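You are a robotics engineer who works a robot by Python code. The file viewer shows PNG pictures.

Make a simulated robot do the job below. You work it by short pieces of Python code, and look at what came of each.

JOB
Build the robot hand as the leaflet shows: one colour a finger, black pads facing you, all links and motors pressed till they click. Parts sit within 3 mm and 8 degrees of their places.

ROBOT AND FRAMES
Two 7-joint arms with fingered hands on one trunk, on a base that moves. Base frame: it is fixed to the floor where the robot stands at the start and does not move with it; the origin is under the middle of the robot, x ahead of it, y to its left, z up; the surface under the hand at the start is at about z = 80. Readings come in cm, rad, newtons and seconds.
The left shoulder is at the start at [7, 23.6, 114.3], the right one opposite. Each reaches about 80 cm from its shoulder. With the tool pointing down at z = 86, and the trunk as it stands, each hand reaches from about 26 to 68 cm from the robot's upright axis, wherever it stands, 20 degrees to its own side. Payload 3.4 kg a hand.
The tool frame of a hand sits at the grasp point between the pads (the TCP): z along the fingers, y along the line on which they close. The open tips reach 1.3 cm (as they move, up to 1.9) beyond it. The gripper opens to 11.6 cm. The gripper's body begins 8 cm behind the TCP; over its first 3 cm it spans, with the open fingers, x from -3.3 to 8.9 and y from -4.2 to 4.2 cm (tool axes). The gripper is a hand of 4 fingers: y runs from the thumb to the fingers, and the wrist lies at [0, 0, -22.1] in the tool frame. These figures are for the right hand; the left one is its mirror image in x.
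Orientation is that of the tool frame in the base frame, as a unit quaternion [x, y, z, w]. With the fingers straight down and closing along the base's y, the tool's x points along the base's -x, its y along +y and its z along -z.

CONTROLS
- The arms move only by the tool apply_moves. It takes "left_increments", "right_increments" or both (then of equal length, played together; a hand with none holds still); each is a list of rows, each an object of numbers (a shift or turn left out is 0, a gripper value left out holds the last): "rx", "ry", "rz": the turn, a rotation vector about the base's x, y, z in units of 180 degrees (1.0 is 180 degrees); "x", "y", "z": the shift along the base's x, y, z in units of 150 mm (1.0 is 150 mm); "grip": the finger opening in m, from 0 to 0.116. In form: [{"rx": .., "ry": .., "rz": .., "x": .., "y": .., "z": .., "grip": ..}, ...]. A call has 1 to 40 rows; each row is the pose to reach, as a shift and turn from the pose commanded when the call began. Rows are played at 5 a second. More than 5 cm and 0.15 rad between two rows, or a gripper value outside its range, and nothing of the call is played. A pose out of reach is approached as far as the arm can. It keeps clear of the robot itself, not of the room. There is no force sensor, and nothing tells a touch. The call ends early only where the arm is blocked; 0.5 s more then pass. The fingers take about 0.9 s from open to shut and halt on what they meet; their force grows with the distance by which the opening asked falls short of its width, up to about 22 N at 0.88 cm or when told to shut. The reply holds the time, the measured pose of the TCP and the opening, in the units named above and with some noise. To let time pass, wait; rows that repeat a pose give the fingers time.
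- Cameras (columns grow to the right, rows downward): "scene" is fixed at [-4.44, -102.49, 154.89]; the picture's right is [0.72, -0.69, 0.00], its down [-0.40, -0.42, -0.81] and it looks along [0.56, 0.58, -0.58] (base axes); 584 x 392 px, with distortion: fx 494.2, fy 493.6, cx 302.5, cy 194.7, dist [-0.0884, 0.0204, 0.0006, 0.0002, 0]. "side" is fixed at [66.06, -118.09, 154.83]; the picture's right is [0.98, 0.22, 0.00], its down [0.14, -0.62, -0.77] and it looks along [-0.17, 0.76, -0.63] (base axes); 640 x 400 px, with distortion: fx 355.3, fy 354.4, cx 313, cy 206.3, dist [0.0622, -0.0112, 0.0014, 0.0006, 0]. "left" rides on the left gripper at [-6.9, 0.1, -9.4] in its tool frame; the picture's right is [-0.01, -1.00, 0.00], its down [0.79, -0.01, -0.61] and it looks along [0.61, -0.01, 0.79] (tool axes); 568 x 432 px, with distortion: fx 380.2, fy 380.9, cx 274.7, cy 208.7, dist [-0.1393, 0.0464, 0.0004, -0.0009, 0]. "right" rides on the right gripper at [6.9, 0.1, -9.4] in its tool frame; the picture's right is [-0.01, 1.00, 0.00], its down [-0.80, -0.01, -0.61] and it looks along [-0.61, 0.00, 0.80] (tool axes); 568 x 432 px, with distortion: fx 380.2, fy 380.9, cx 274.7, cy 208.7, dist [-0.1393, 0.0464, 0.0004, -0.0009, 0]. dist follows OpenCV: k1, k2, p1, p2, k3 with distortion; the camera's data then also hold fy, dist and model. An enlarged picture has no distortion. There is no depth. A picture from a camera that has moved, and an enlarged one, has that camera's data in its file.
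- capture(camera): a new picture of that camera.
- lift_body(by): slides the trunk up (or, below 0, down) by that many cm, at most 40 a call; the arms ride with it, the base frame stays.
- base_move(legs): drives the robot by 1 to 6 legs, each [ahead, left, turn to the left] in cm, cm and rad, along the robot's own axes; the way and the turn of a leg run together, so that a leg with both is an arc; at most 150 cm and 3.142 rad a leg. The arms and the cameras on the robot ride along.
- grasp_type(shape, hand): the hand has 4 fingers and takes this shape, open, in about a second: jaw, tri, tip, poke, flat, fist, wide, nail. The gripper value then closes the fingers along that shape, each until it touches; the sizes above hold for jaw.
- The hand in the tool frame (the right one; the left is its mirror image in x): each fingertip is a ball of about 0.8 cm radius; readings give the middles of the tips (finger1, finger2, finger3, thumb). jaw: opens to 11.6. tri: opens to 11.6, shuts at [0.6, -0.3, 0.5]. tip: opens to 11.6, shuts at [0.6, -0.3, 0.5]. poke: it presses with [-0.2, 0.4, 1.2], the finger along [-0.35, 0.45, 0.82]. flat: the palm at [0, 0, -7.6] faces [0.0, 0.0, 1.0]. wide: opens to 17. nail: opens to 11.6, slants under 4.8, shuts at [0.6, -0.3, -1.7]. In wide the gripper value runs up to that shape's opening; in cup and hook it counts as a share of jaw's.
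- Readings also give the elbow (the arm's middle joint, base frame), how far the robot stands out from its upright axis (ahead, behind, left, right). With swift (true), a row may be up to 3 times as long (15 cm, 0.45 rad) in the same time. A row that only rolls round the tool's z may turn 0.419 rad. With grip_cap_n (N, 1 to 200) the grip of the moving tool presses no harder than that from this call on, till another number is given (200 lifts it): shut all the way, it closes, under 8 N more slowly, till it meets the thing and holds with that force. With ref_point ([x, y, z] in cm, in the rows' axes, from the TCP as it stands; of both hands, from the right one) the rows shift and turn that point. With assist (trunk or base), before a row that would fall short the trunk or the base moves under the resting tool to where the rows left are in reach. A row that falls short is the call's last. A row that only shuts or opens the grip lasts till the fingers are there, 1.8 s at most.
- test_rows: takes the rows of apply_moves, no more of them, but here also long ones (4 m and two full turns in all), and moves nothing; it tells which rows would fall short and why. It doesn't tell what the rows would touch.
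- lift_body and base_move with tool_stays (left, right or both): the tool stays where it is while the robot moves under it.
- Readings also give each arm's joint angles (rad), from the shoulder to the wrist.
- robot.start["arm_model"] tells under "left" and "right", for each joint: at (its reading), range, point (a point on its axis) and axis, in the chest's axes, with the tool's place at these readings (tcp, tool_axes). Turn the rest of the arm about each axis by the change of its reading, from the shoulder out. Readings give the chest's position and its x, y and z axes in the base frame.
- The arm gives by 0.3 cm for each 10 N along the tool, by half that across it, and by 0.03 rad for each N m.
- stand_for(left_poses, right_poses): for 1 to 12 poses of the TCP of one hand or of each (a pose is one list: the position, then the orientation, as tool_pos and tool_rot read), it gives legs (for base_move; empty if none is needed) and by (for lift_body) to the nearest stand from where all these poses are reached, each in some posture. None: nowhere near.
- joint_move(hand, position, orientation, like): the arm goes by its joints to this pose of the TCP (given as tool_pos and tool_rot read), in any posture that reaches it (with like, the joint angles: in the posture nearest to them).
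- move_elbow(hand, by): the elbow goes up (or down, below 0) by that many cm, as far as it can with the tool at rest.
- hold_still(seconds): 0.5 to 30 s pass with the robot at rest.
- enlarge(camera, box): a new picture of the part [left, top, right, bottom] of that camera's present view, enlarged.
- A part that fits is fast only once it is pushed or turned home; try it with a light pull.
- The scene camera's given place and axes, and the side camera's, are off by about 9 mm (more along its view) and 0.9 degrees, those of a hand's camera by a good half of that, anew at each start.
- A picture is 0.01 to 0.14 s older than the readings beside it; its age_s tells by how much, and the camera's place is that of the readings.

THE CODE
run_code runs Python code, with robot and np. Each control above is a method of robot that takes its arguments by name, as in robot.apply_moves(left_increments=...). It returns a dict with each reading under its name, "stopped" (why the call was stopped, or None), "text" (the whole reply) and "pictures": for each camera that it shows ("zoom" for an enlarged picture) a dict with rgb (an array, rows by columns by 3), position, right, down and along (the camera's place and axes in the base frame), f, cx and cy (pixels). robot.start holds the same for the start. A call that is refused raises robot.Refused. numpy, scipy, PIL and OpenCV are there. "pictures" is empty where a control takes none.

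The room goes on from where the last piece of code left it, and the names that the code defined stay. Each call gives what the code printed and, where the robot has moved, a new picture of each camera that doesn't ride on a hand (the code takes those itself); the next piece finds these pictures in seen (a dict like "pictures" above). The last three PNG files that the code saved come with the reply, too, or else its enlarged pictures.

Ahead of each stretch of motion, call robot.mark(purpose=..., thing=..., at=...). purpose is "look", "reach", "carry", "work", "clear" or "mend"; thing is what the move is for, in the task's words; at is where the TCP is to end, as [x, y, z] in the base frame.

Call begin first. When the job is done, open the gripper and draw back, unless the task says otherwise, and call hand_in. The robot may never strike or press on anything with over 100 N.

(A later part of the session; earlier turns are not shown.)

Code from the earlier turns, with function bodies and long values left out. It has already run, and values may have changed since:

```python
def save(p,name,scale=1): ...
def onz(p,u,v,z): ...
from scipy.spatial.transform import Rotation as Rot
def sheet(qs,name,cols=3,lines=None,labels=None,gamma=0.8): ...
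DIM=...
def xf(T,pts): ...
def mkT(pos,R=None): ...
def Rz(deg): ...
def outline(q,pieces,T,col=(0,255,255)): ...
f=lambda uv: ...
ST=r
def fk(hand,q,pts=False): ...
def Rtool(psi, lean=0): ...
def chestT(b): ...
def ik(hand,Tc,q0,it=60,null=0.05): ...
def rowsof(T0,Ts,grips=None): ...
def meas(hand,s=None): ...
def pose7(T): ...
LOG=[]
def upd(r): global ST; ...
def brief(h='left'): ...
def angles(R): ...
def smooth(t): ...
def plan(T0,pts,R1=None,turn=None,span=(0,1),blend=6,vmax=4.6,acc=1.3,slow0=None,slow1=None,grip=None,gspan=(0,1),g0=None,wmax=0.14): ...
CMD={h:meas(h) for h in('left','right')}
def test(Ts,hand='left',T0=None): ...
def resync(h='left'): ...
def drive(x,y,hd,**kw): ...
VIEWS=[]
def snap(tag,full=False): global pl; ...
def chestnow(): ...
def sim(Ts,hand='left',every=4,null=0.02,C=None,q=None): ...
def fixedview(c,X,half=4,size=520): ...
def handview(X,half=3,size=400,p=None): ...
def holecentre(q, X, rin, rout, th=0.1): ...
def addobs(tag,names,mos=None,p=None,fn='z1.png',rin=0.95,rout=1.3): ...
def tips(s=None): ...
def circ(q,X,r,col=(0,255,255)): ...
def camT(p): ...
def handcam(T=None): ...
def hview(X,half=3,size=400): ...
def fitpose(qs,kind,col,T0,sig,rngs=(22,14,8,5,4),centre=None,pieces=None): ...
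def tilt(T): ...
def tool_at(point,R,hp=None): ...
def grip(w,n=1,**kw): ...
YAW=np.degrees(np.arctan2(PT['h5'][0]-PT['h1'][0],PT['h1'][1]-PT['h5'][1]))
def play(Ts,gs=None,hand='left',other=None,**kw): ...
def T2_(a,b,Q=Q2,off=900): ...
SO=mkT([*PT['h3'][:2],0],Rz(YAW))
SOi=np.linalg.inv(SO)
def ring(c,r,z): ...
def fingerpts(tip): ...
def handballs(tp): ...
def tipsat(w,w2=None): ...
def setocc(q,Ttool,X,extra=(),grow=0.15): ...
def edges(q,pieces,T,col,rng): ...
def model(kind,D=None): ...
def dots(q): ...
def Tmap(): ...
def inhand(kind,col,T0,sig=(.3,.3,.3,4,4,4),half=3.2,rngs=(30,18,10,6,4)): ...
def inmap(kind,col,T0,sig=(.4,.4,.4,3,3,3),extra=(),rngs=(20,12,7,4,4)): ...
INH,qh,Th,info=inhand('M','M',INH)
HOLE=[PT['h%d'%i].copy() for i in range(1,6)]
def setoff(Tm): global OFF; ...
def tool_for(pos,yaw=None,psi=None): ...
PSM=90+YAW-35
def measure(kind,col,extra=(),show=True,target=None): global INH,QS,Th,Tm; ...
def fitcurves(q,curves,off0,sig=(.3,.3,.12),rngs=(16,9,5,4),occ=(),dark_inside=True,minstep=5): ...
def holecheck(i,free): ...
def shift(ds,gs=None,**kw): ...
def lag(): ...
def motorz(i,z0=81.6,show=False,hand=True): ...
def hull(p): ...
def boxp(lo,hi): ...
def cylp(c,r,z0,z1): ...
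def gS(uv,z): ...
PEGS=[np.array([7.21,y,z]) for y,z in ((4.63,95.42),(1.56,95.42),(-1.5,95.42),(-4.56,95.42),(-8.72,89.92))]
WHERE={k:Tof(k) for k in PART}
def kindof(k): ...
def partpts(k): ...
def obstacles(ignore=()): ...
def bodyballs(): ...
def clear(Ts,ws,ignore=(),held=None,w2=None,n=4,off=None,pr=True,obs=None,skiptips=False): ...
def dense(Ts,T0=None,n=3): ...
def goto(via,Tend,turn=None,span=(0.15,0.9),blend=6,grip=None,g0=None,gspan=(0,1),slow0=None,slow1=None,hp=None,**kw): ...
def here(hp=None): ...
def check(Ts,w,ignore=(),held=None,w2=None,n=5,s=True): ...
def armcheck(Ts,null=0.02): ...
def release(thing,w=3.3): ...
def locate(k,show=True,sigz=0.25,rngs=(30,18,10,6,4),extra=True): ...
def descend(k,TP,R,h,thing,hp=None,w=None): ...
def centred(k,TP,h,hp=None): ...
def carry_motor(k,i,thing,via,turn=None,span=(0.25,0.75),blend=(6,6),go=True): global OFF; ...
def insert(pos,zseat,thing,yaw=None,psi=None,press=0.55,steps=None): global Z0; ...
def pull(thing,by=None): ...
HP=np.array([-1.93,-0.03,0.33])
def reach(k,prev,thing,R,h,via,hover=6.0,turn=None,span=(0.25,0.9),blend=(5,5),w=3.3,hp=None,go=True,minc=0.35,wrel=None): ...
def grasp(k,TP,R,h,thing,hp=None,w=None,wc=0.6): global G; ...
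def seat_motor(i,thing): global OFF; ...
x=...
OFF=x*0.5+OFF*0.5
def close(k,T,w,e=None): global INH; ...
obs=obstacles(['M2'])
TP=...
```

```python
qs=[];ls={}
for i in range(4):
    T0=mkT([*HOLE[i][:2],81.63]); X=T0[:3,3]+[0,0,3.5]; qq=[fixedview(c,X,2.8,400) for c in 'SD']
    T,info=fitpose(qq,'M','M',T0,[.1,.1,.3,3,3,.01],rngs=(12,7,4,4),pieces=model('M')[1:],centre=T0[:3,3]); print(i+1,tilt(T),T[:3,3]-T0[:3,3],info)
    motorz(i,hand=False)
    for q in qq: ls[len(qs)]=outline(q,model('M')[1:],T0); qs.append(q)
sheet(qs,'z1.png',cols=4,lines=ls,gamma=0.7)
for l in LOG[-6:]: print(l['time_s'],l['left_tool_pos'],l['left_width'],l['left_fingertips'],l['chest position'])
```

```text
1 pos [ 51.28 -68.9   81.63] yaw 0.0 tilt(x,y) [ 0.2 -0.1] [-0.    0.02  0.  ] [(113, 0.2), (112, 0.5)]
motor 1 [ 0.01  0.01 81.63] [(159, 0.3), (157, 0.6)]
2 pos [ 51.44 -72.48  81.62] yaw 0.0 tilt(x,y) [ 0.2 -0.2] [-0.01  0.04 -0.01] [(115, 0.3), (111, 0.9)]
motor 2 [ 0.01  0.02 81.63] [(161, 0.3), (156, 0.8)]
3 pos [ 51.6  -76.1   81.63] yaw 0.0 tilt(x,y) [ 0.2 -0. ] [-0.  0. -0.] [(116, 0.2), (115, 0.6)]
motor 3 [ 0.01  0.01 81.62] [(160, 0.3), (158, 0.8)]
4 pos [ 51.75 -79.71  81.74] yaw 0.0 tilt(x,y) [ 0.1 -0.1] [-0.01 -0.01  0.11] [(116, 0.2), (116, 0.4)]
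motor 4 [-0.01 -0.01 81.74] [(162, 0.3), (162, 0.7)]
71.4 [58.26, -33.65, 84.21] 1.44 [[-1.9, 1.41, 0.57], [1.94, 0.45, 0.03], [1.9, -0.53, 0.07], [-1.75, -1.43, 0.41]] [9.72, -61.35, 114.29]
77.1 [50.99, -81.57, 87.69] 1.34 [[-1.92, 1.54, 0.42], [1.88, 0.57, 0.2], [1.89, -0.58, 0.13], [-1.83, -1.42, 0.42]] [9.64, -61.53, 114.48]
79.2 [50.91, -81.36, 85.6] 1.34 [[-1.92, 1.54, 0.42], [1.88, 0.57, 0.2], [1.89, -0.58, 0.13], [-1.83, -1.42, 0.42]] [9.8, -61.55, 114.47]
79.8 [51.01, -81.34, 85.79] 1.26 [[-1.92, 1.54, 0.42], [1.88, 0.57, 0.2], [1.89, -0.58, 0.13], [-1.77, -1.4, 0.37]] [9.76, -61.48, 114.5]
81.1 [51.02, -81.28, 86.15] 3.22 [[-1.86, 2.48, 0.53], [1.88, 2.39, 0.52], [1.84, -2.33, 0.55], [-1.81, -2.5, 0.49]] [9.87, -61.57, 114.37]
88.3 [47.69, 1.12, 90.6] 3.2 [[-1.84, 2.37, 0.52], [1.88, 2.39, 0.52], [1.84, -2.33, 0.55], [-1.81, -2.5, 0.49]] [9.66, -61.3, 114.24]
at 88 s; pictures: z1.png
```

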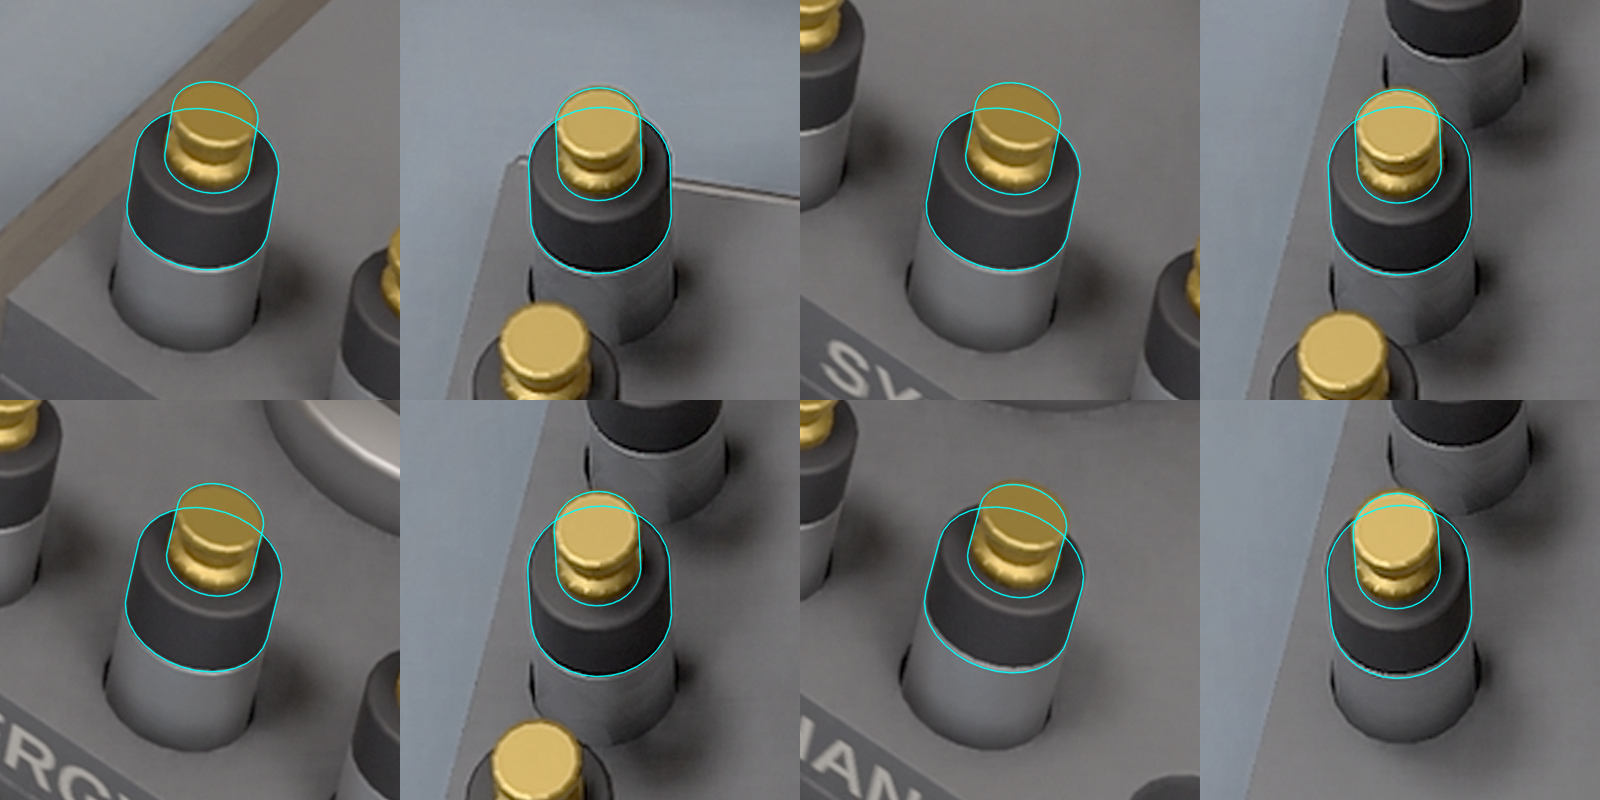

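```python
WHERE['M3']=mkT([*HOLE[3][:2],81.74])
if grasp('M2',TP,Rtool(212),3.8,'fifth motor') and ST['left_width']>1.2:
    OFF=np.array([-0.3,-0.07,-0.15]); SPOT=np.array([46.0,-79.0,80.0])
    H=tool_for(SPOT+[0,0,0.9],psi=PSM); c=xf(H,HP); p=here()
    Ts,gs=goto([p+[0,0,17],[55,-42,103],c+[0.5,2,14]],H,turn=-156,span=(0.1,0.85),blend=[8,16,7],slow0=(1,0.9),slow1=(1.5,1.0))
    a=clear(dense(Ts)[6:],1.7,['M2'],held=('M2',INH),w2=0,n=5); test(Ts); armcheck(Ts)
```

```text
clearance [('Yt', (1.04, 14)), ('Rm', (1.37, 11)), ('Om', (1.43, 13)), ("Om'", (1.69, 14))]
off centre (tool) [-0.09  0.01 -0.04] [(209, 0.4)] pos [46.02  0.05 80.08] yaw 0.0 tilt(x,y) [-0. -0.]
held pos [45.9   0.11 80.25] yaw -0.3 tilt(x,y) [ 0.2 -1.6] [(161, 0.3)] w 1.49 [[-1.92, 1.49, 0.49], [1.86, 0.52, -0.04], [1.95, -0.51, 0.11], [-1.84, -1.44, 0.31]]
clearance [("M3'", (0.85, 89)), ('table', (0.9, 89)), ('M3', (0.93, 89)), ('plate', (1.42, 89)), ('Om', (2.0, 0))]
32 rows: every row is in reach
arm [('rod1', (6.5, 0)), ('rod2', (6.5, 0))] end q [ 1.55  0.2  -1.77  1.64 -1.59  1.37  1.31] q7 range 1.3 1.69
at 91 s; pictures: scene, side, z1.png, z2.png
```

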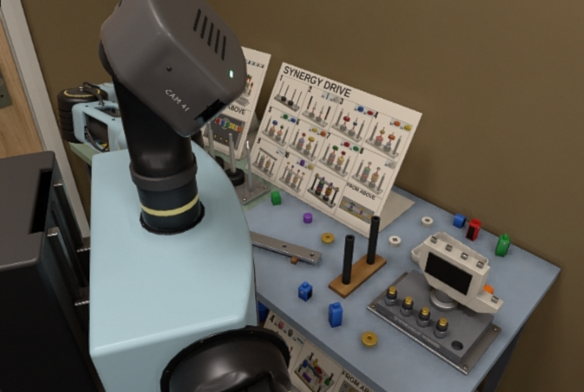

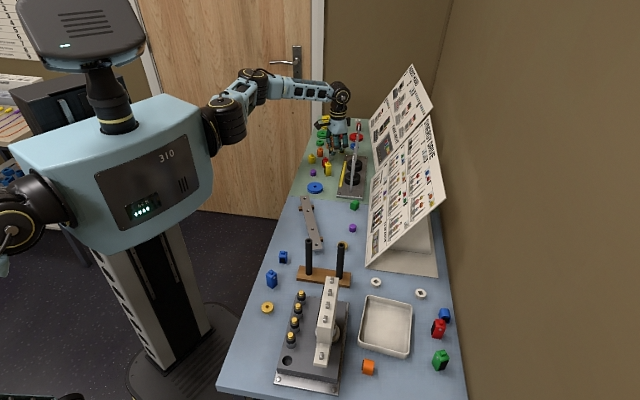

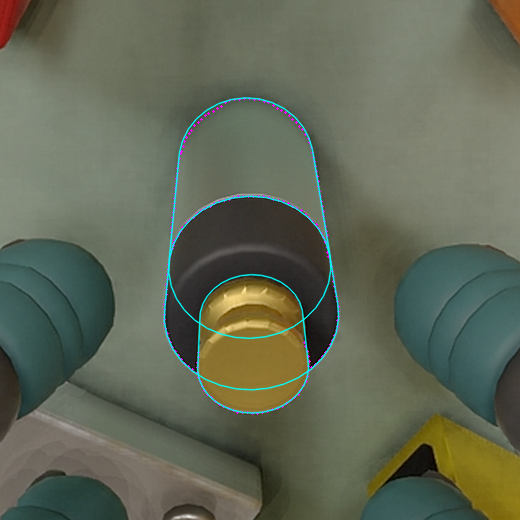

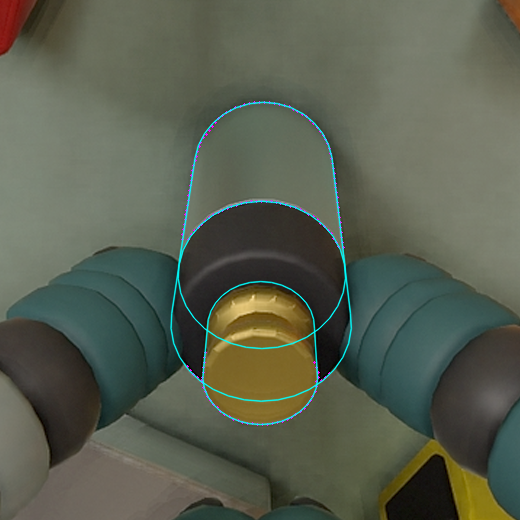

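```python
SPOT=np.array([45.0,-79.5,80.0]); H=tool_for(SPOT+[0,0,0.9],psi=PSM); c=xf(H,HP); p=here()
Ts,gs=goto([p+[0,0,17],[55,-42,103],c+[0.5,2,14]],H,turn=-156,span=(0.1,0.85),blend=[8,16,7],slow0=(1,0.9),slow1=(1.5,1.0))
a=clear(dense(Ts)[6:],1.7,['M2'],held=('M2',INH),w2=0,n=5)
if test(Ts):
    robot.mark(purpose='carry',thing='fifth motor',at=(H[:3,3]-[0,0,0.9]).round(1).tolist())
    play(Ts,gs); WHERE['M2']=None; brief(); measure('M','M',target=SPOT)
```

```text
clearance [('table', (0.9, 89)), ('M3', (1.55, 89)), ("M3'", (1.76, 85)), ('Om', (2.0, 0)), ('plate', (2.05, 89))]
32 rows: every row is in reach
t 98.5 left [ 44.33 -81.25  85.  ] psi/lean/side [57.23  0.13  0.72] w 1.49 q [ 1.41  0.21 -1.63  1.66 -1.72  1.5   1.33] elbow [51.52, -51.51, 110.43] base [9.9, -61.53, -0.435] chest z 114.48
hand pos [ 45.52 -79.56  81.08] yaw -153.9 tilt(x,y) [-0.2  1.3] [(154, 0.2)] | map pos [ 45.17 -79.67  80.83] yaw -153.9 tilt(x,y) [-0.8  0.8] [(26, 0.2), (19, 0.2)] | OFF [-0.36 -0.12 -0.25] | in tool [-2.1  -0.08  1.92]
error to target [ 0.17 -0.17  0.83]
at 99 s; pictures: scene, side, z1.png
```

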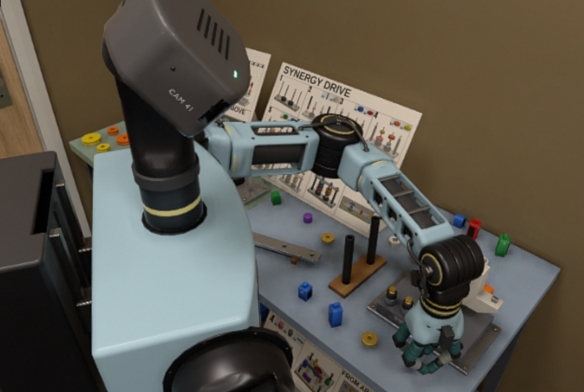

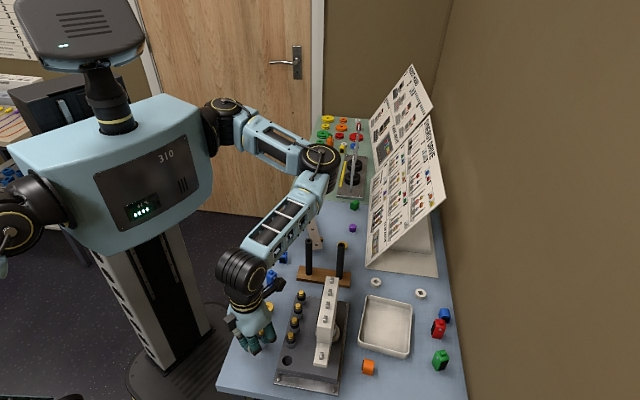

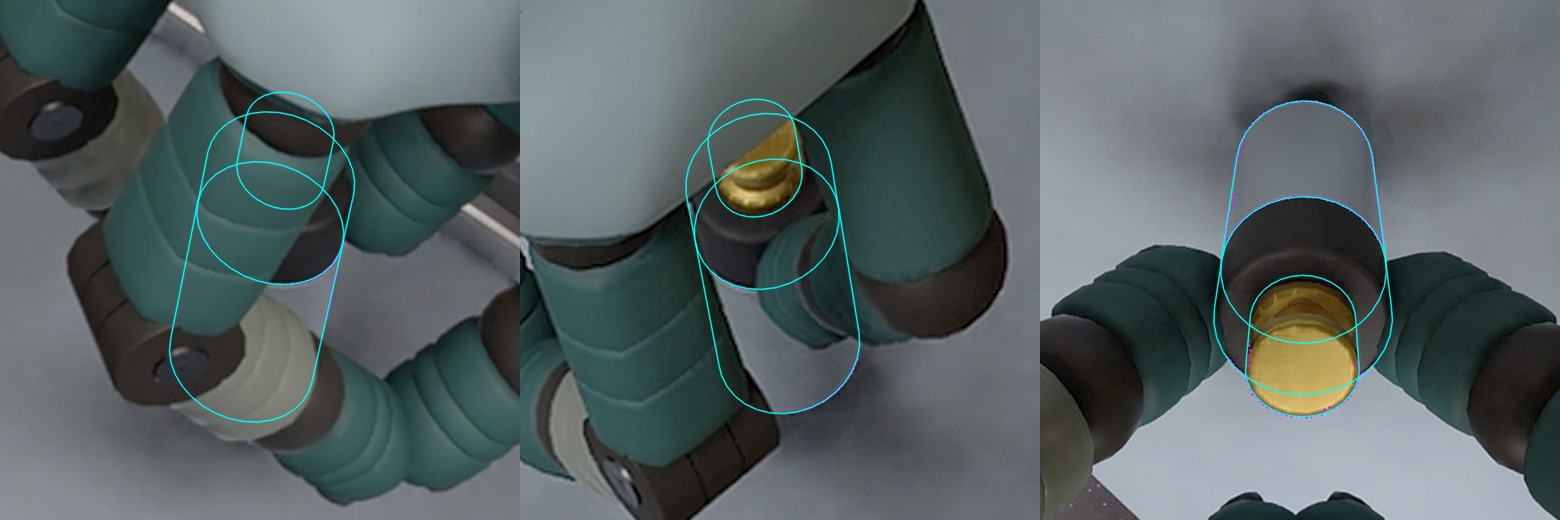

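```python
resync(); SPOT=np.array([45.17,-79.67,80.0])
Ts=[tool_for(SPOT+[0,0,z],psi=PSM) for z in (0.5,0.2,0.03,-0.04)]
robot.mark(purpose='mend',thing='fifth motor, stood aside',at=Ts[-1][:3,3].round(1).tolist())
play(Ts); WHERE['M2']=mkT(SPOT); grip(3.3)
q=hview(SPOT-OFF+[0,0,3],3.4,520); save(q,'z2.png')
X=WHERE['M3'][:3,3]-OFF+[0,0,3.7]; Hv=tool_at(X+[0,0,3.5],Rtool(PSM)); p=here()
Ts,gs=goto([p+[0,0,5.5]],Hv,blend=2.5,slow0=(1,1),slow1=(1,1))
a=clear(dense(Ts),3.3,n=5)
if a[0][1][0]>0.25 and test(Ts):
    robot.mark(purpose='mend',thing='fourth motor',at=(Hv[:3,3]-[0,0,3.5]).round(1).tolist())
    play(Ts,gs); brief(); TP=locate('M3')
```

```text
clearance [('ppad', (0.56, 20)), ('M2', (0.59, 0)), ('palm', (0.75, 20)), ("M2'", (0.93, 6)), ("M3'", (1.02, 12))]
7 rows: every row is in reach
t 102.8 left [ 51.01 -81.17  89.44] psi/lean/side [57.74  0.25  0.27] w 3.25 q [ 1.49  0.26 -1.55  1.53 -1.65  1.56  1.15] elbow [52.34, -50.48, 112.44] base [9.9, -61.53, -0.435] chest z 114.48
M3 pos [ 52.06 -79.57  81.82] yaw -0.0 tilt(x,y) [0. 0.] [(182, 0.6)] OFF here [-0.29 -0.13 -0.08]
at 103 s; pictures: scene, side, z2.png, z1.png
```

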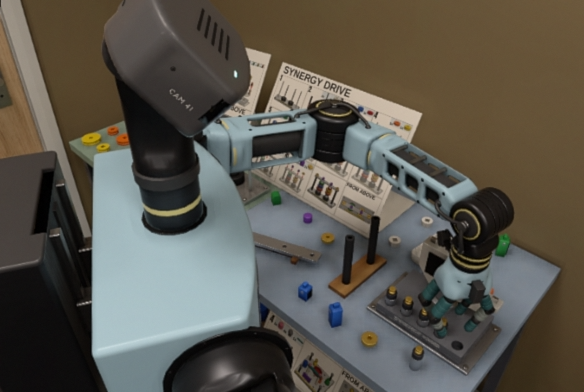

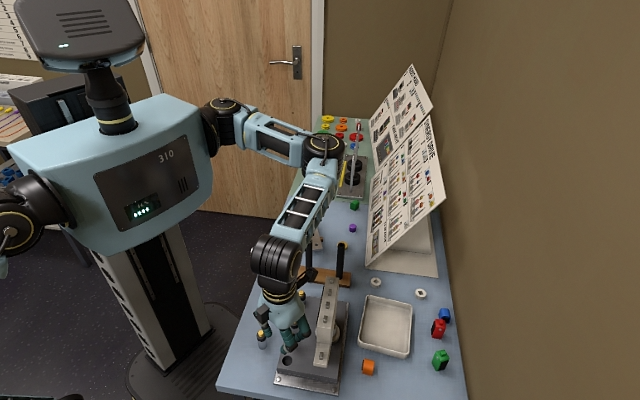

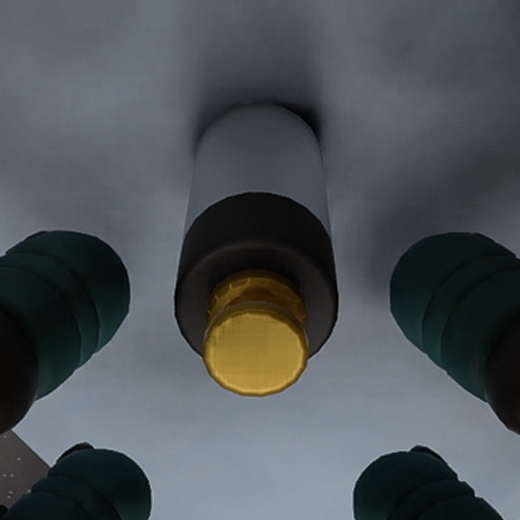

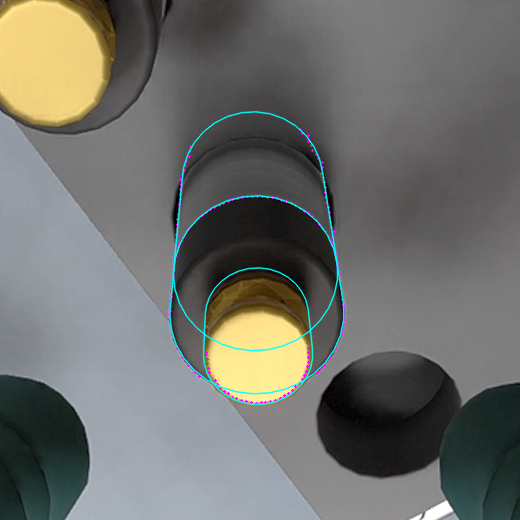

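```python
def descend(k,TP,R,h,thing,hp=None,w=None,purpose='reach'):
    hp=HP if hp is None else hp
    resync(); G=tool_at(xf(TP,np.array([-0.09 if k[0]!='M' else 0,0,h])),R,hp); c=xf(G,hp)
    up_=min(3.5,(here(hp)-c)[2]*0.6)
    Ts,gs=goto([c+[0,0,up_]],G,span=(0,0.5),blend=1.5,slow1=(1.2,1.0),hp=hp,grip=w)
    clear(dense(Ts),w or ST['left_width'],[k],off=WHERE[k][:3,3]-TP[:3,3])
    robot.mark(purpose=purpose,thing=thing,at=G[:3,3].round(1).tolist())
    play(Ts,gs); return G
G=descend('M3',TP,Rtool(PSM),3.7,'fourth motor',purpose='mend'); T,e=centred('M3',TP,3.7)
if np.abs(e).max()<0.3:
    INH=np.linalg.inv(meas('left'))@T; grip(0.6)
    robot.mark(purpose='mend',thing='fourth motor, lifted clear',at=(meas('left')[:3,3]+[0,0,2.1]).round(1).tolist())
    shift([[0,0,0.3],[0,0,0.9],[0,0,1.6],[0,0,2.1]]); print(lag()); WHERE['M3']=None
    measure('M','M',target=HOLE[3]); x=holecheck(3,[3,4])
```

```text
clearance [('ppad', (0.52, 0)), ('palm', (0.72, 0)), ('shelf', (0.8, 4)), ("M2'", (0.84, 11))]
off centre (tool) [-0.05  0.11  0.02] [(175, 0.7)] pos [ 52.06 -79.68  81.9 ] yaw -0.0 tilt(x,y) [0. 0.]
[ 0.13  0.02 -0.06]
hand pos [ 52.2  -79.48  83.94] yaw 0.1 tilt(x,y) [0.6 0.4] [(148, 0.5)] | map pos [ 51.89 -79.61  83.8 ] yaw 0.1 tilt(x,y) [0.6 0.3] [(13, 0.2), (5, 1.9)] | OFF [-0.3  -0.13 -0.14] | in tool [-2.   -0.    1.96]
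error to target [0.13 0.09 0.65]
hand camera OFF [-0.36 -0.17 -0.17] 48 0.85 error to target [0.07 0.05 0.61]
at 107 s; pictures: scene, side, z1.png, z2.png
```

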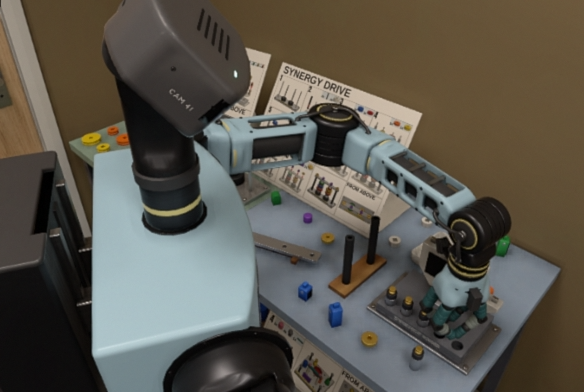

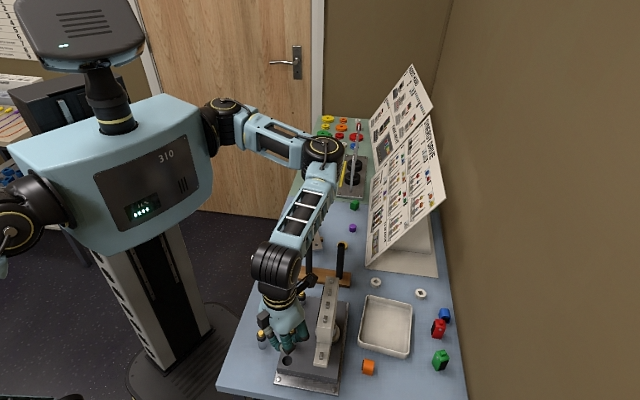

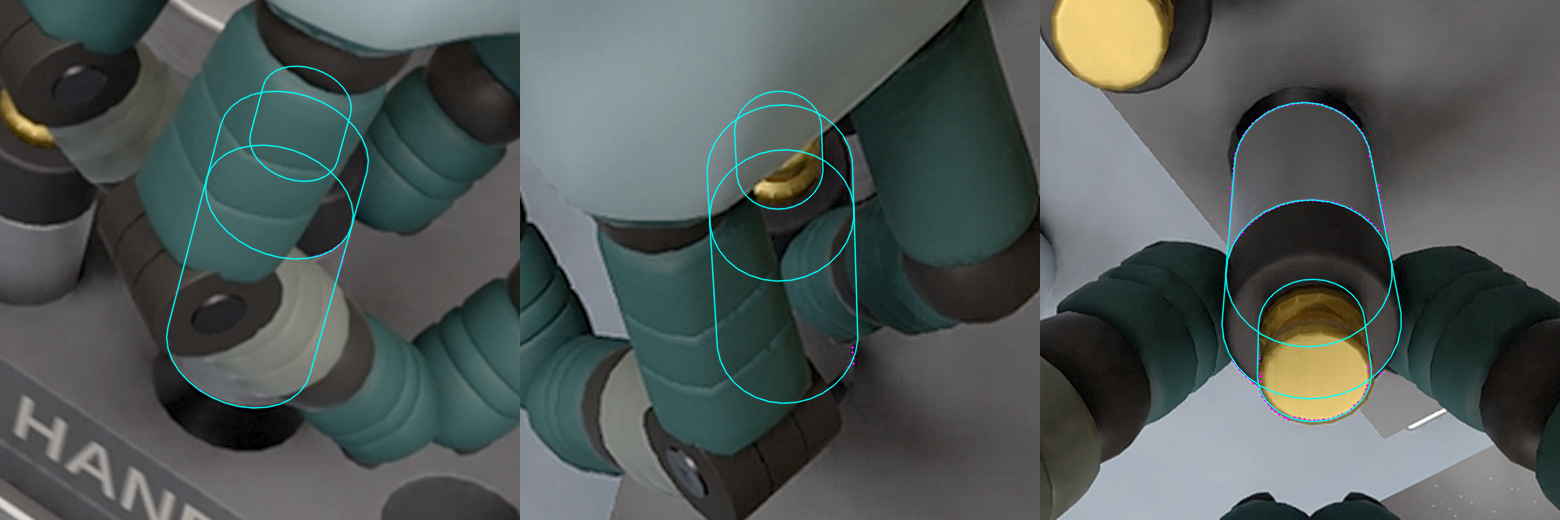

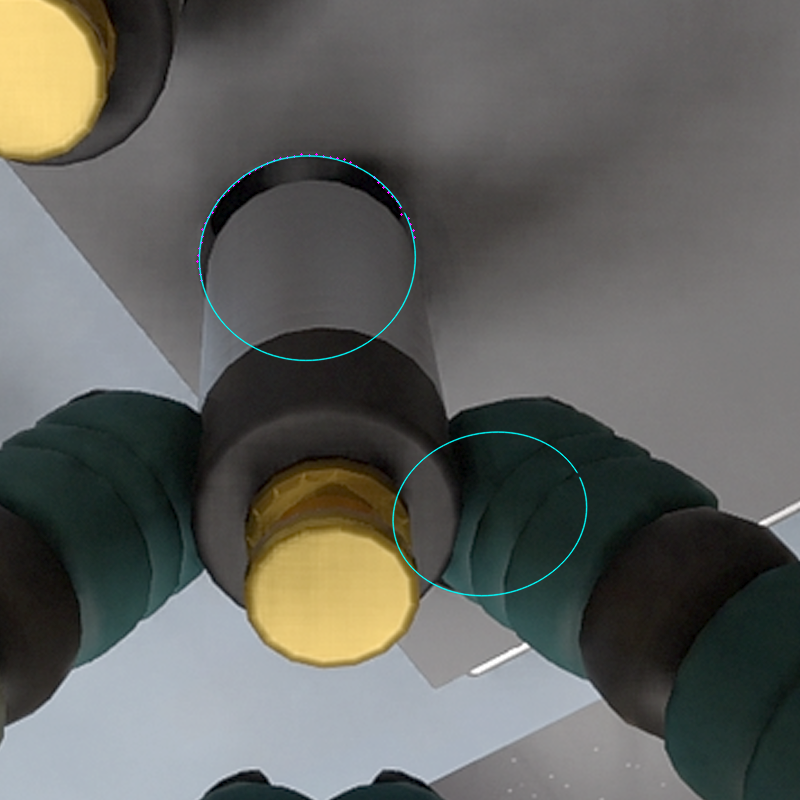

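```python
def seat_motor(i,thing,press=0.7,up=0.12):
    global OFF
    OFF=(x+OFF)/2
    insert(HOLE[i],81.63,thing,press=press); zz=(meas('left')@INH)[2,3]+OFF[2]; print('bottom by hand',round(zz,2))
    if zz<81.8:
        pull(thing,by=press+up); motorz(i,show=True); print('bottom by hand',round((meas('left')@INH)[2,3]+OFF[2],2))
    q=hview(xf(meas('left'),HP+[0,0,1]),3.4,520); save(q,'z2.png'); return zz<81.8
if seat_motor(3,'fourth motor'):
    WHERE['M3']=mkT([*HOLE[3][:2],81.63]); z=meas('left')[2,3]
    TP=reach('M2',('M3','fourth motor'),'fifth motor',Rtool(PSM),3.7,lambda p,c:[p+[0,0,4.5],c+[0,0,2]],hover=4.0,blend=(2.5,2.5),minc=0.2)
    print('spring at release',LOG[-2]['left_tool_pos'][2]-z); motorz(3,hand=False)
```

```text
pressed: lag [-0.14 -0.06  0.5 ] w 1.48
bottom by hand 81.43
pulled: lag [-0.07  0.01 -0.14] hand rose 0.18
motor 4 [ 0.01  0.02 81.62] [(10, 0.3), (4, 0.1)]
bottom by hand 81.61
clearance [('ppad', (0.69, 5)), ('palm', (0.86, 0)), ('shelf', (0.91, 0)), ("M2'", (0.96, 0)), ('M2', (1.02, 0))]
clearance [('M3', (0.58, 0))]
7 rows: every row is in reach
arm [('peg1', (7.4, 0)), ('peg2', (7.4, 0))] end q [ 1.58  0.21 -1.71  1.69 -1.58  1.43  1.35] q7 range 1.14 1.35
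t 112.6 left [ 44.35 -81.14  88.07] psi/lean/side [57.49 -0.06  0.1 ] w 3.27 q [ 1.46  0.22 -1.58  1.7  -1.69  1.55  1.35] elbow [52.02, -51.4, 111.14] base [9.9, -61.53, -0.435] chest z 114.45
M2 pos [ 45.39 -79.53  80.1 ] yaw -0.0 tilt(x,y) [0. 0.] [(205, 0.8)] OFF here [-0.22 -0.14 -0.1 ]
spring at release 0.23000000000000398
motor 4 [ 0.    0.02 81.61] [(2, 1.3), (149, 0.6)]
at 113 s; pictures: scene, side, z2.png, z1.png
```

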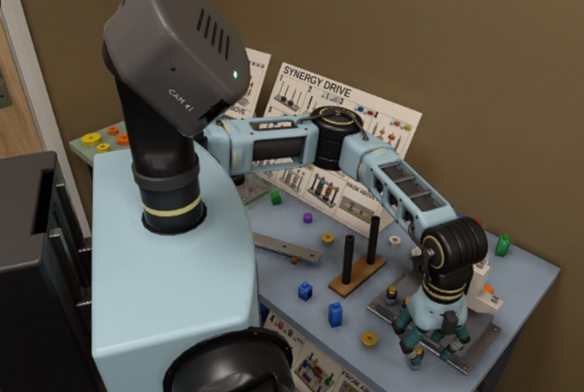

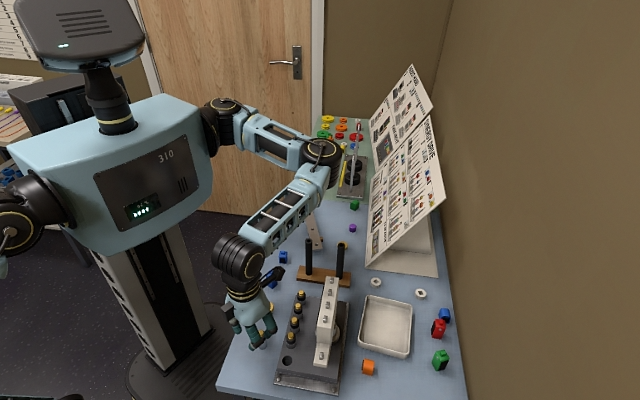

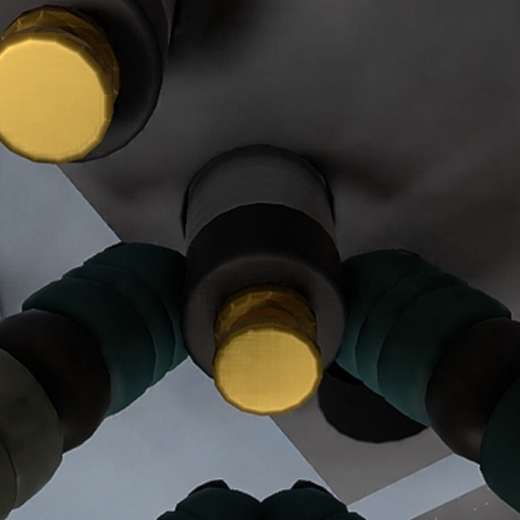

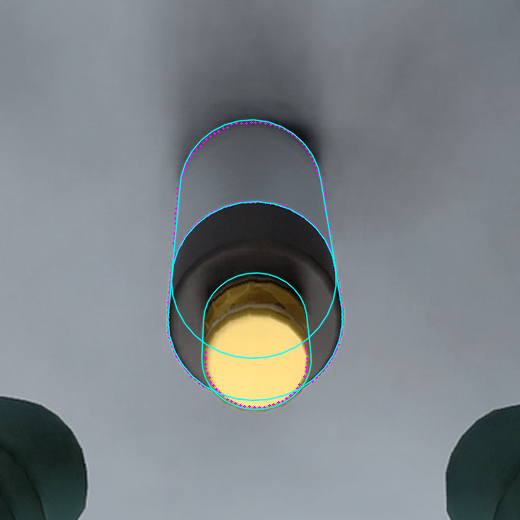

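```python
if grasp('M2',TP,Rtool(PSM),3.7,'fifth motor') and ST['left_width']>1.2:
    OFFH=np.array([-0.3,-0.12,-0.14])
    x=carry_motor('M2',4,'fifth motor',lambda p,c:[p+[0,0,6.2],c+[0,0,2.6]],blend=(2.5,2))
```

```text
clearance [('M3', (1.27, 11)), ('plate', (1.29, 11)), ("M3'", (1.67, 6)), ('foot', (1.83, 11))]
off centre (tool) [-0.03 -0.02  0.06] [(213, 0.7)] pos [ 45.44 -79.56  80.28] yaw -0.0 tilt(x,y) [0.  0.1]
held pos [ 45.56 -79.57  80.44] yaw 0.4 tilt(x,y) [-1.5  1.6] [(156, 0.4)] w 1.61 [[-1.87, 1.49, 0.32], [1.9, 0.56, 0.05], [1.98, -0.49, -0.03], [-1.89, -1.4, 0.29]]
clearance [('plate', (0.7, 20)), ('M3', (1.04, 11)), ('shelf', (1.21, 20)), ("M3'", (1.44, 11)), ('palm', (1.46, 20))]
9 rows: every row is in reach
arm [('peg1', (6.9, 0)), ('peg2', (6.9, 0))] end q [ 1.57  0.09 -1.71  1.3  -1.52  1.44  1.08] q7 range 1.08 1.35
t 117.3 left [ 51.12 -84.82  87.92] psi/lean/side [57.49 -0.13  0.71] w 1.58 q [ 1.46  0.1  -1.57  1.32 -1.67  1.54  1.08] elbow [50.75, -54.46, 111.75] base [9.9, -61.53, -0.435] chest z 114.45
hand pos [ 52.3  -83.2   83.93] yaw 1.0 tilt(x,y) [-1.   1.1] [(151, 0.5)] | map pos [ 51.98 -83.32  83.91] yaw 0.9 tilt(x,y) [-0.9  1.1] [(2, 0.0), (6, 0.2)] | OFF [-0.32 -0.12 -0.02] | in tool [-2.01 -0.1   2.  ]
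error to target [ 0.06 -0.02  0.75]
hand camera OFF [-0.33 -0.21 -0.08] 53 0.48 error to target [ 0.05 -0.11  0.7 ]
at 117 s; pictures: scene, side, z1.png, z2.png
```

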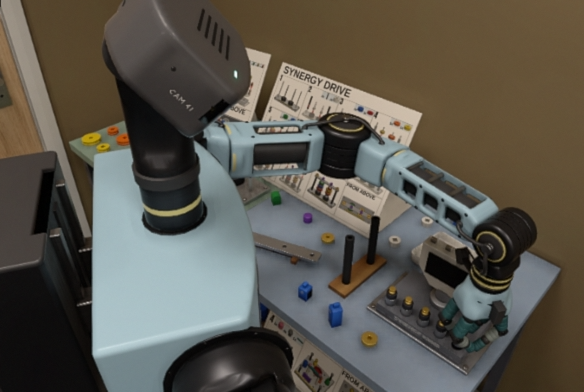

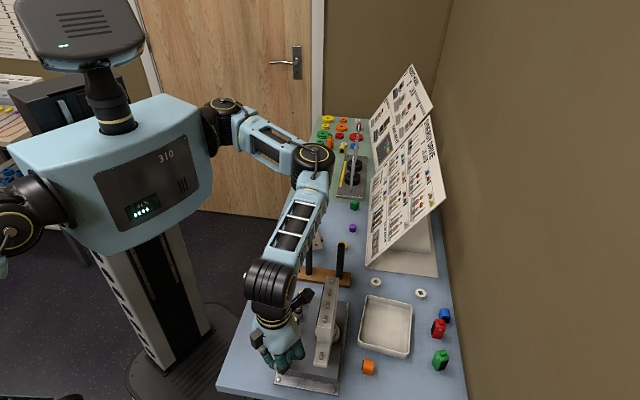

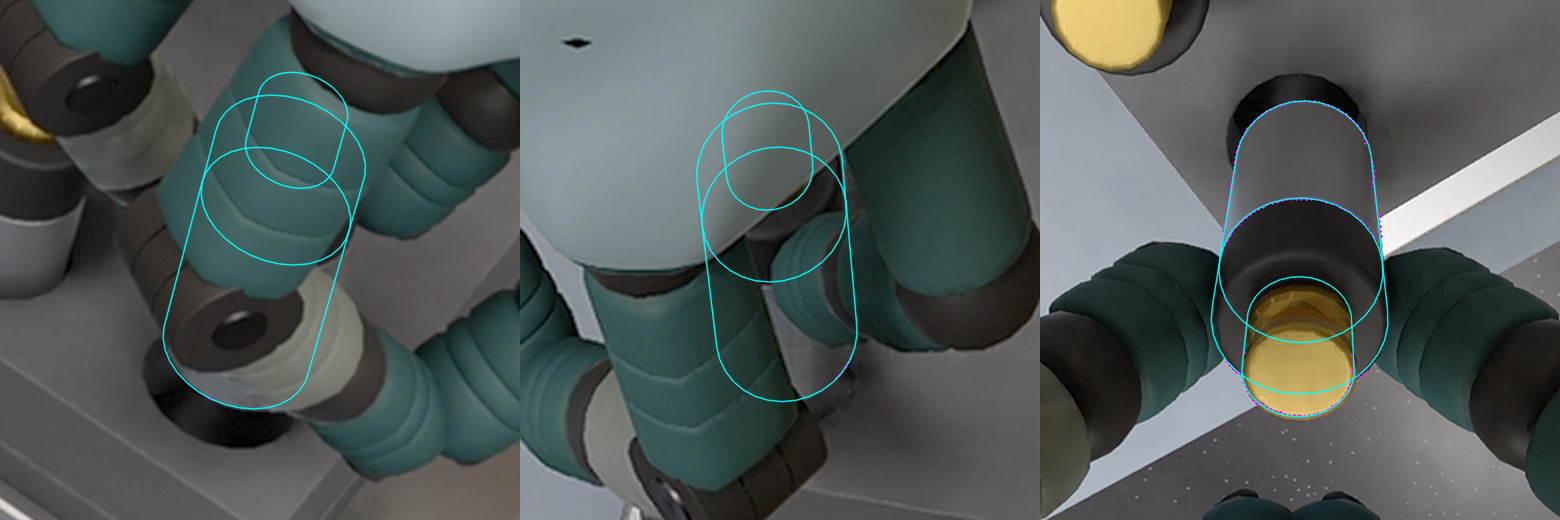

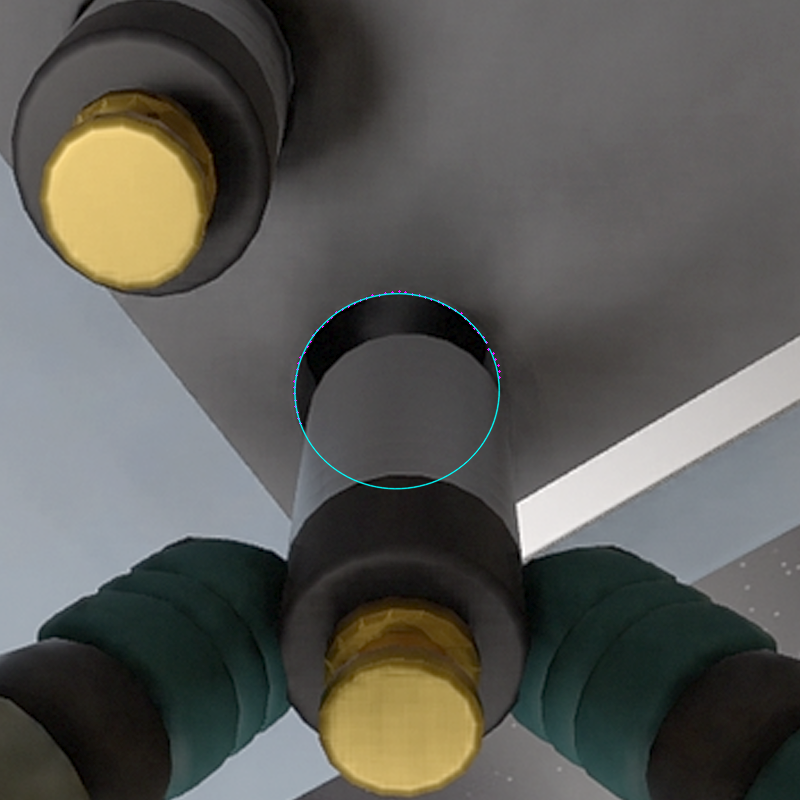

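```python
OFF=x.copy(); ok5=seat_motor(4,'fifth motor',up=0.08); WHERE['M2']=mkT([*HOLE[4][:2],81.63])
# plan the base links
def linkR(k,lean=0,flip=0): return Rtool(np.degrees(np.arctan2(WHERE[k][1,0],WHERE[k][0,0]))+90+flip,lean)
print(Rtool(90,20)[:,2],xf(mkT([0,0,0],Rtool(90,20)),np.array([[-1.9,0,0],[1.9,0,0],[-7,0,-9]])))
```

```text
pressed: lag [ 0.05 -0.17  0.73] w 1.64
bottom by hand 81.68
pulled: lag [ 0.06 -0.1  -0.07] hand rose -0.02
motor 5 [ 0.   0.  81.6] [(0, None), (0, None)]
bottom by hand 81.66
[-0.   -0.34 -0.94] [[ 0.    1.79 -0.65]
 [-0.   -1.79  0.65]
 [ 0.    9.66  6.06]]
at 120 s; pictures: scene, side, z1.png, z2.png
```

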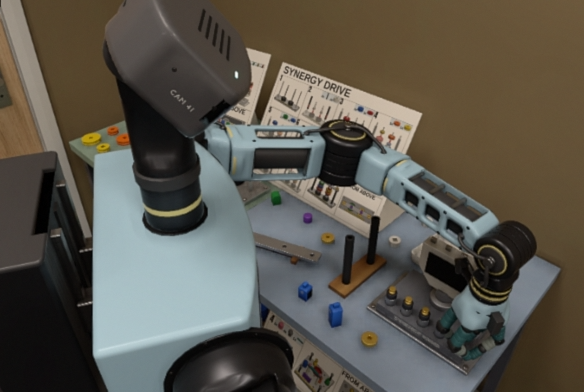

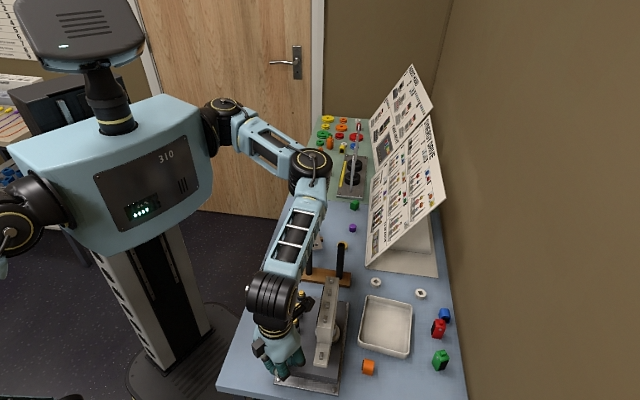

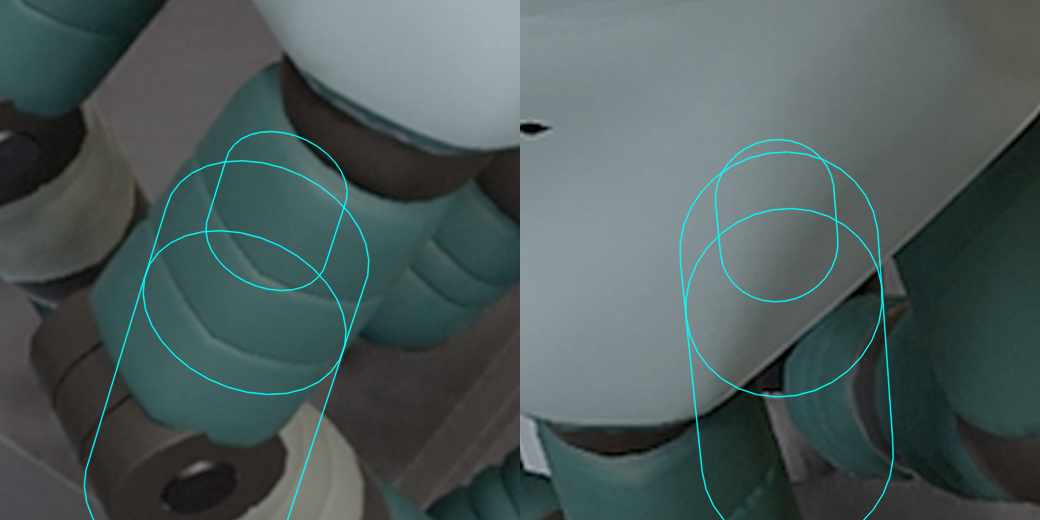

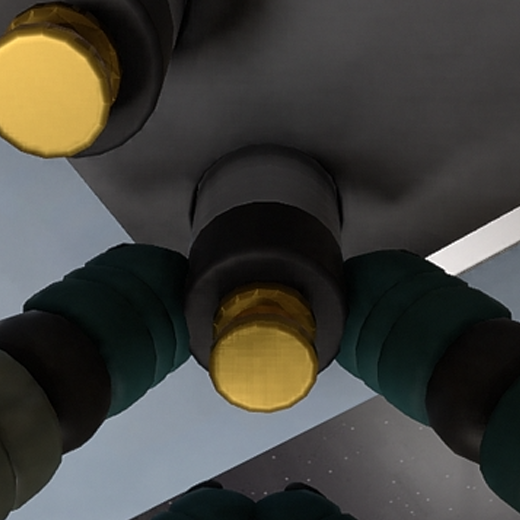

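```python
v=[v for v in VIEWS if v['tag']=='h1high'][0]; hc=handcam(meas('left',v['st']))
print('wall foot',[xf(SOi,onz(hc,u/2,w/2,0)).round(1) for u,w in ((678,685),(640,858))],'skirting top',[xf(SOi,onz(hc,u/2,w/2,10)).round(1) for u,w in ((698,690),(662,858))])
HG=dict(p=3.4,m=2.0,t=1.85); SLOT=dict(R=0,B=1,G=2,Y=3,O=4)
def seatT(k):
    p=PEGS[SLOT[k[0]]].copy(); p[2]+=dict(p=0,m=DIM['hp'],t=DIM['hp']+DIM['hm'])[k[1]]; return SO@mkT(p)
def gradepick(k,R,hp=None,h=None,w=3.3,pr=True):
    obs=obstacles([k]); G=tool_at(xf(WHERE[k],np.array([-0.09,0,h or HG[k[1]]])),R,hp); Ts=[mkT(G[:3,3]+[0,0,z],G[:3,:3]) for z in(0,1.5,3,6)]
    a=clear(Ts,w,obs=obs,off=np.zeros(3),pr=False,n=2)+clear(Ts[:2],1.9,w2=0,obs=obs,off=np.zeros(3),pr=False,n=1)
    return G,a
for k,opts in dict(Op=[(l,0) for l in(10,15,20,25,30)],Rp=[(25,90),(32,90),(38,90),(20,0)],Bp=[(0,0),(10,0)],Gp=[(l,0) for l in(20,30,35,40)],Yp=[(0,0),(10,0),(20,0)]).items():
    for l,f in opts:
        G,a=gradepick(k,linkR(k,l,f),h=3.6 if k=='Op' else None); wr=xf(G,np.array([0,0,-22.1])); print(k,l,f,a,'wrist',wr.round(0),'d',np.linalg.norm(wr-[26,-42.7,114.4]).round(1))
```

```text
wall foot [array([  35.4, -154.4,    0. ]), array([  36.2, -262.6,    0. ])] skirting top [array([  37.1, -141.3,   10. ]), array([  40. , -237.8,   10. ])]
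Op 10 0 [('Gm', (0.44, 0)), ("Gm'", (0.48, 0)), ("Gm'", (1.29, 0))] wrist [ 46.   8. 106.] d 54.7
Op 15 0 [("Gm'", (0.5, 0)), ('Gm', (0.77, 0)), ('Gm', (1.33, 0))] wrist [ 47.   7. 106.] d 54.6
Op 20 0 [("Gm'", (0.64, 0)), ('Gm', (1.09, 0)), ("Om'", (1.46, 0))] wrist [ 49.   6. 105.] d 54.6
Op 25 0 [("Gm'", (0.82, 0)), ("Om'", (1.15, 0)), ("Om'", (1.35, 0))] wrist [ 51.   5. 105.] d 54.7
Op 30 0 [('rod1', (0.77, 0)), ("Gm'", (0.86, 0)), ('rod1', (0.77, 0))] wrist [ 52.   4. 104.] d 54.9
Rp 25 90 [('wall', (0.66, 0)), ('Bt', (0.89, 0)), ('wall', (0.68, 0))] wrist [ 75. -69. 105.] d 56.1
Rp 32 90 [('wall', (0.87, 0)), ('Bt', (0.89, 0)), ('wall', (0.89, 0))] wrist [ 72. -69. 103.] d 54.2
Rp 38 90 [('Bt', (0.89, 0)), ('wall', (1.1, 0)), ('wall', (1.12, 0))] wrist [ 70. -69. 102.] d 52.7
Rp 20 0 [('wall', (-0.8, 0)), ('tray', (1.57, 0)), ('wall', (-0.41, 0))] wrist [ 82. -62. 105.] d 60.4
Bp 0 0 [("Bm'", (1.67, 0)), ('Bm', (1.96, 0)), ("Bm'", (2.07, 0))] wrist [ 40. -62. 106.] d 25.9
Bp 10 0 [("Bm'", (1.96, 0)), ('Bm', (2.39, 0)), ("Bm'", (2.5, 0))] wrist [ 44. -64. 106.] d 29.2
Gp 20 0 [('wall', (-0.02, 0)), ('Rp', (1.19, 0)), ('wall', (0.29, 0))] wrist [ 77. -78. 105.] d 63.3
Gp 30 0 [('wall', (0.32, 0)), ('Rp', (1.44, 0)), ('wall', (1.0, 0))] wrist [ 74. -80. 104.] d 61.8
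Gp 35 0 [('wall', (0.48, 0)), ('Rp', (1.56, 0)), ('wall', (1.16, 0))] wrist [ 73. -81. 103.] d 61.3
Gp 40 0 [('wall', (0.66, 0)), ('Rp', (1.69, 0)), ('wall', (1.34, 0))] wrist [ 71. -82. 102.] d 60.9
Yp 0 0 [('hub3', (0.99, 0)), ('pu1', (1.27, 0)), ('hub3', (1.41, 0))] wrist [ 47. -12. 106.] d 38.1
Yp 10 0 [('pu1', (1.27, 0)), ('hub3', (1.39, 0)), ('pu1', (1.6, 0))] wrist [ 45.  -9. 106.] d 40.1
Yp 20 0 [('pu1', (1.26, 0)), ('hub3', (1.79, 0)), ('pu1', (1.58, 0))] wrist [ 44.  -5. 105.] d 42.5
at 120 s; pictures: none, as the robot has not moved
```

```python
ROp=linkR('Op',20)
def chain(Ts_list):
    Ts=[T for t in Ts_list for T in t]; return test(Ts)
X=xf(WHERE['Op'],np.array([0,0,3.6]))-OFF; Hv=tool_at(X+[0,0,6],ROp); p=here()
Ts,gs=goto([p+[0,0,14],[55,-42,101.5],X+[-1.5,-4,14]],Hv,turn=-84,span=(0.13,0.9),blend=[5,16,6],slow0=(1,1))
check(Ts,3.3,['M2'])
T0=CMD['left'].copy(); CMD['left']=tool_at(X,ROp)
Tp=tool_at(xf(seatT('Op'),np.array([0,0,3.6+1.5])),Rtool(90+YAW,20))
Ts2,_=goto([X+[0,0,16],[55,-42,104],xf(Tp,HP)+[0,3,10]],Tp,turn=119,span=(0.1,0.85),blend=[8,16,6]); CMD['left']=T0
chain([Ts,[tool_at(X,ROp)],Ts2])
```

```text
clearance [('shelf', (0.76, 0)), ('ppad', (0.92, 0)), ('palm', (1.12, 0)), ('M3', (1.28, 0)), ('peg3', (1.53, 0))]
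29 rows: every row is in reach
arm [('peg2', (7.4, 0)), ('peg3', (7.4, 0))] end q [ 1.01  2.   -1.67  0.89 -1.32  1.4  -2.73] q7 range -2.73 1.08
59 rows: every row is in reach
at 120 s; pictures: scene, side
```

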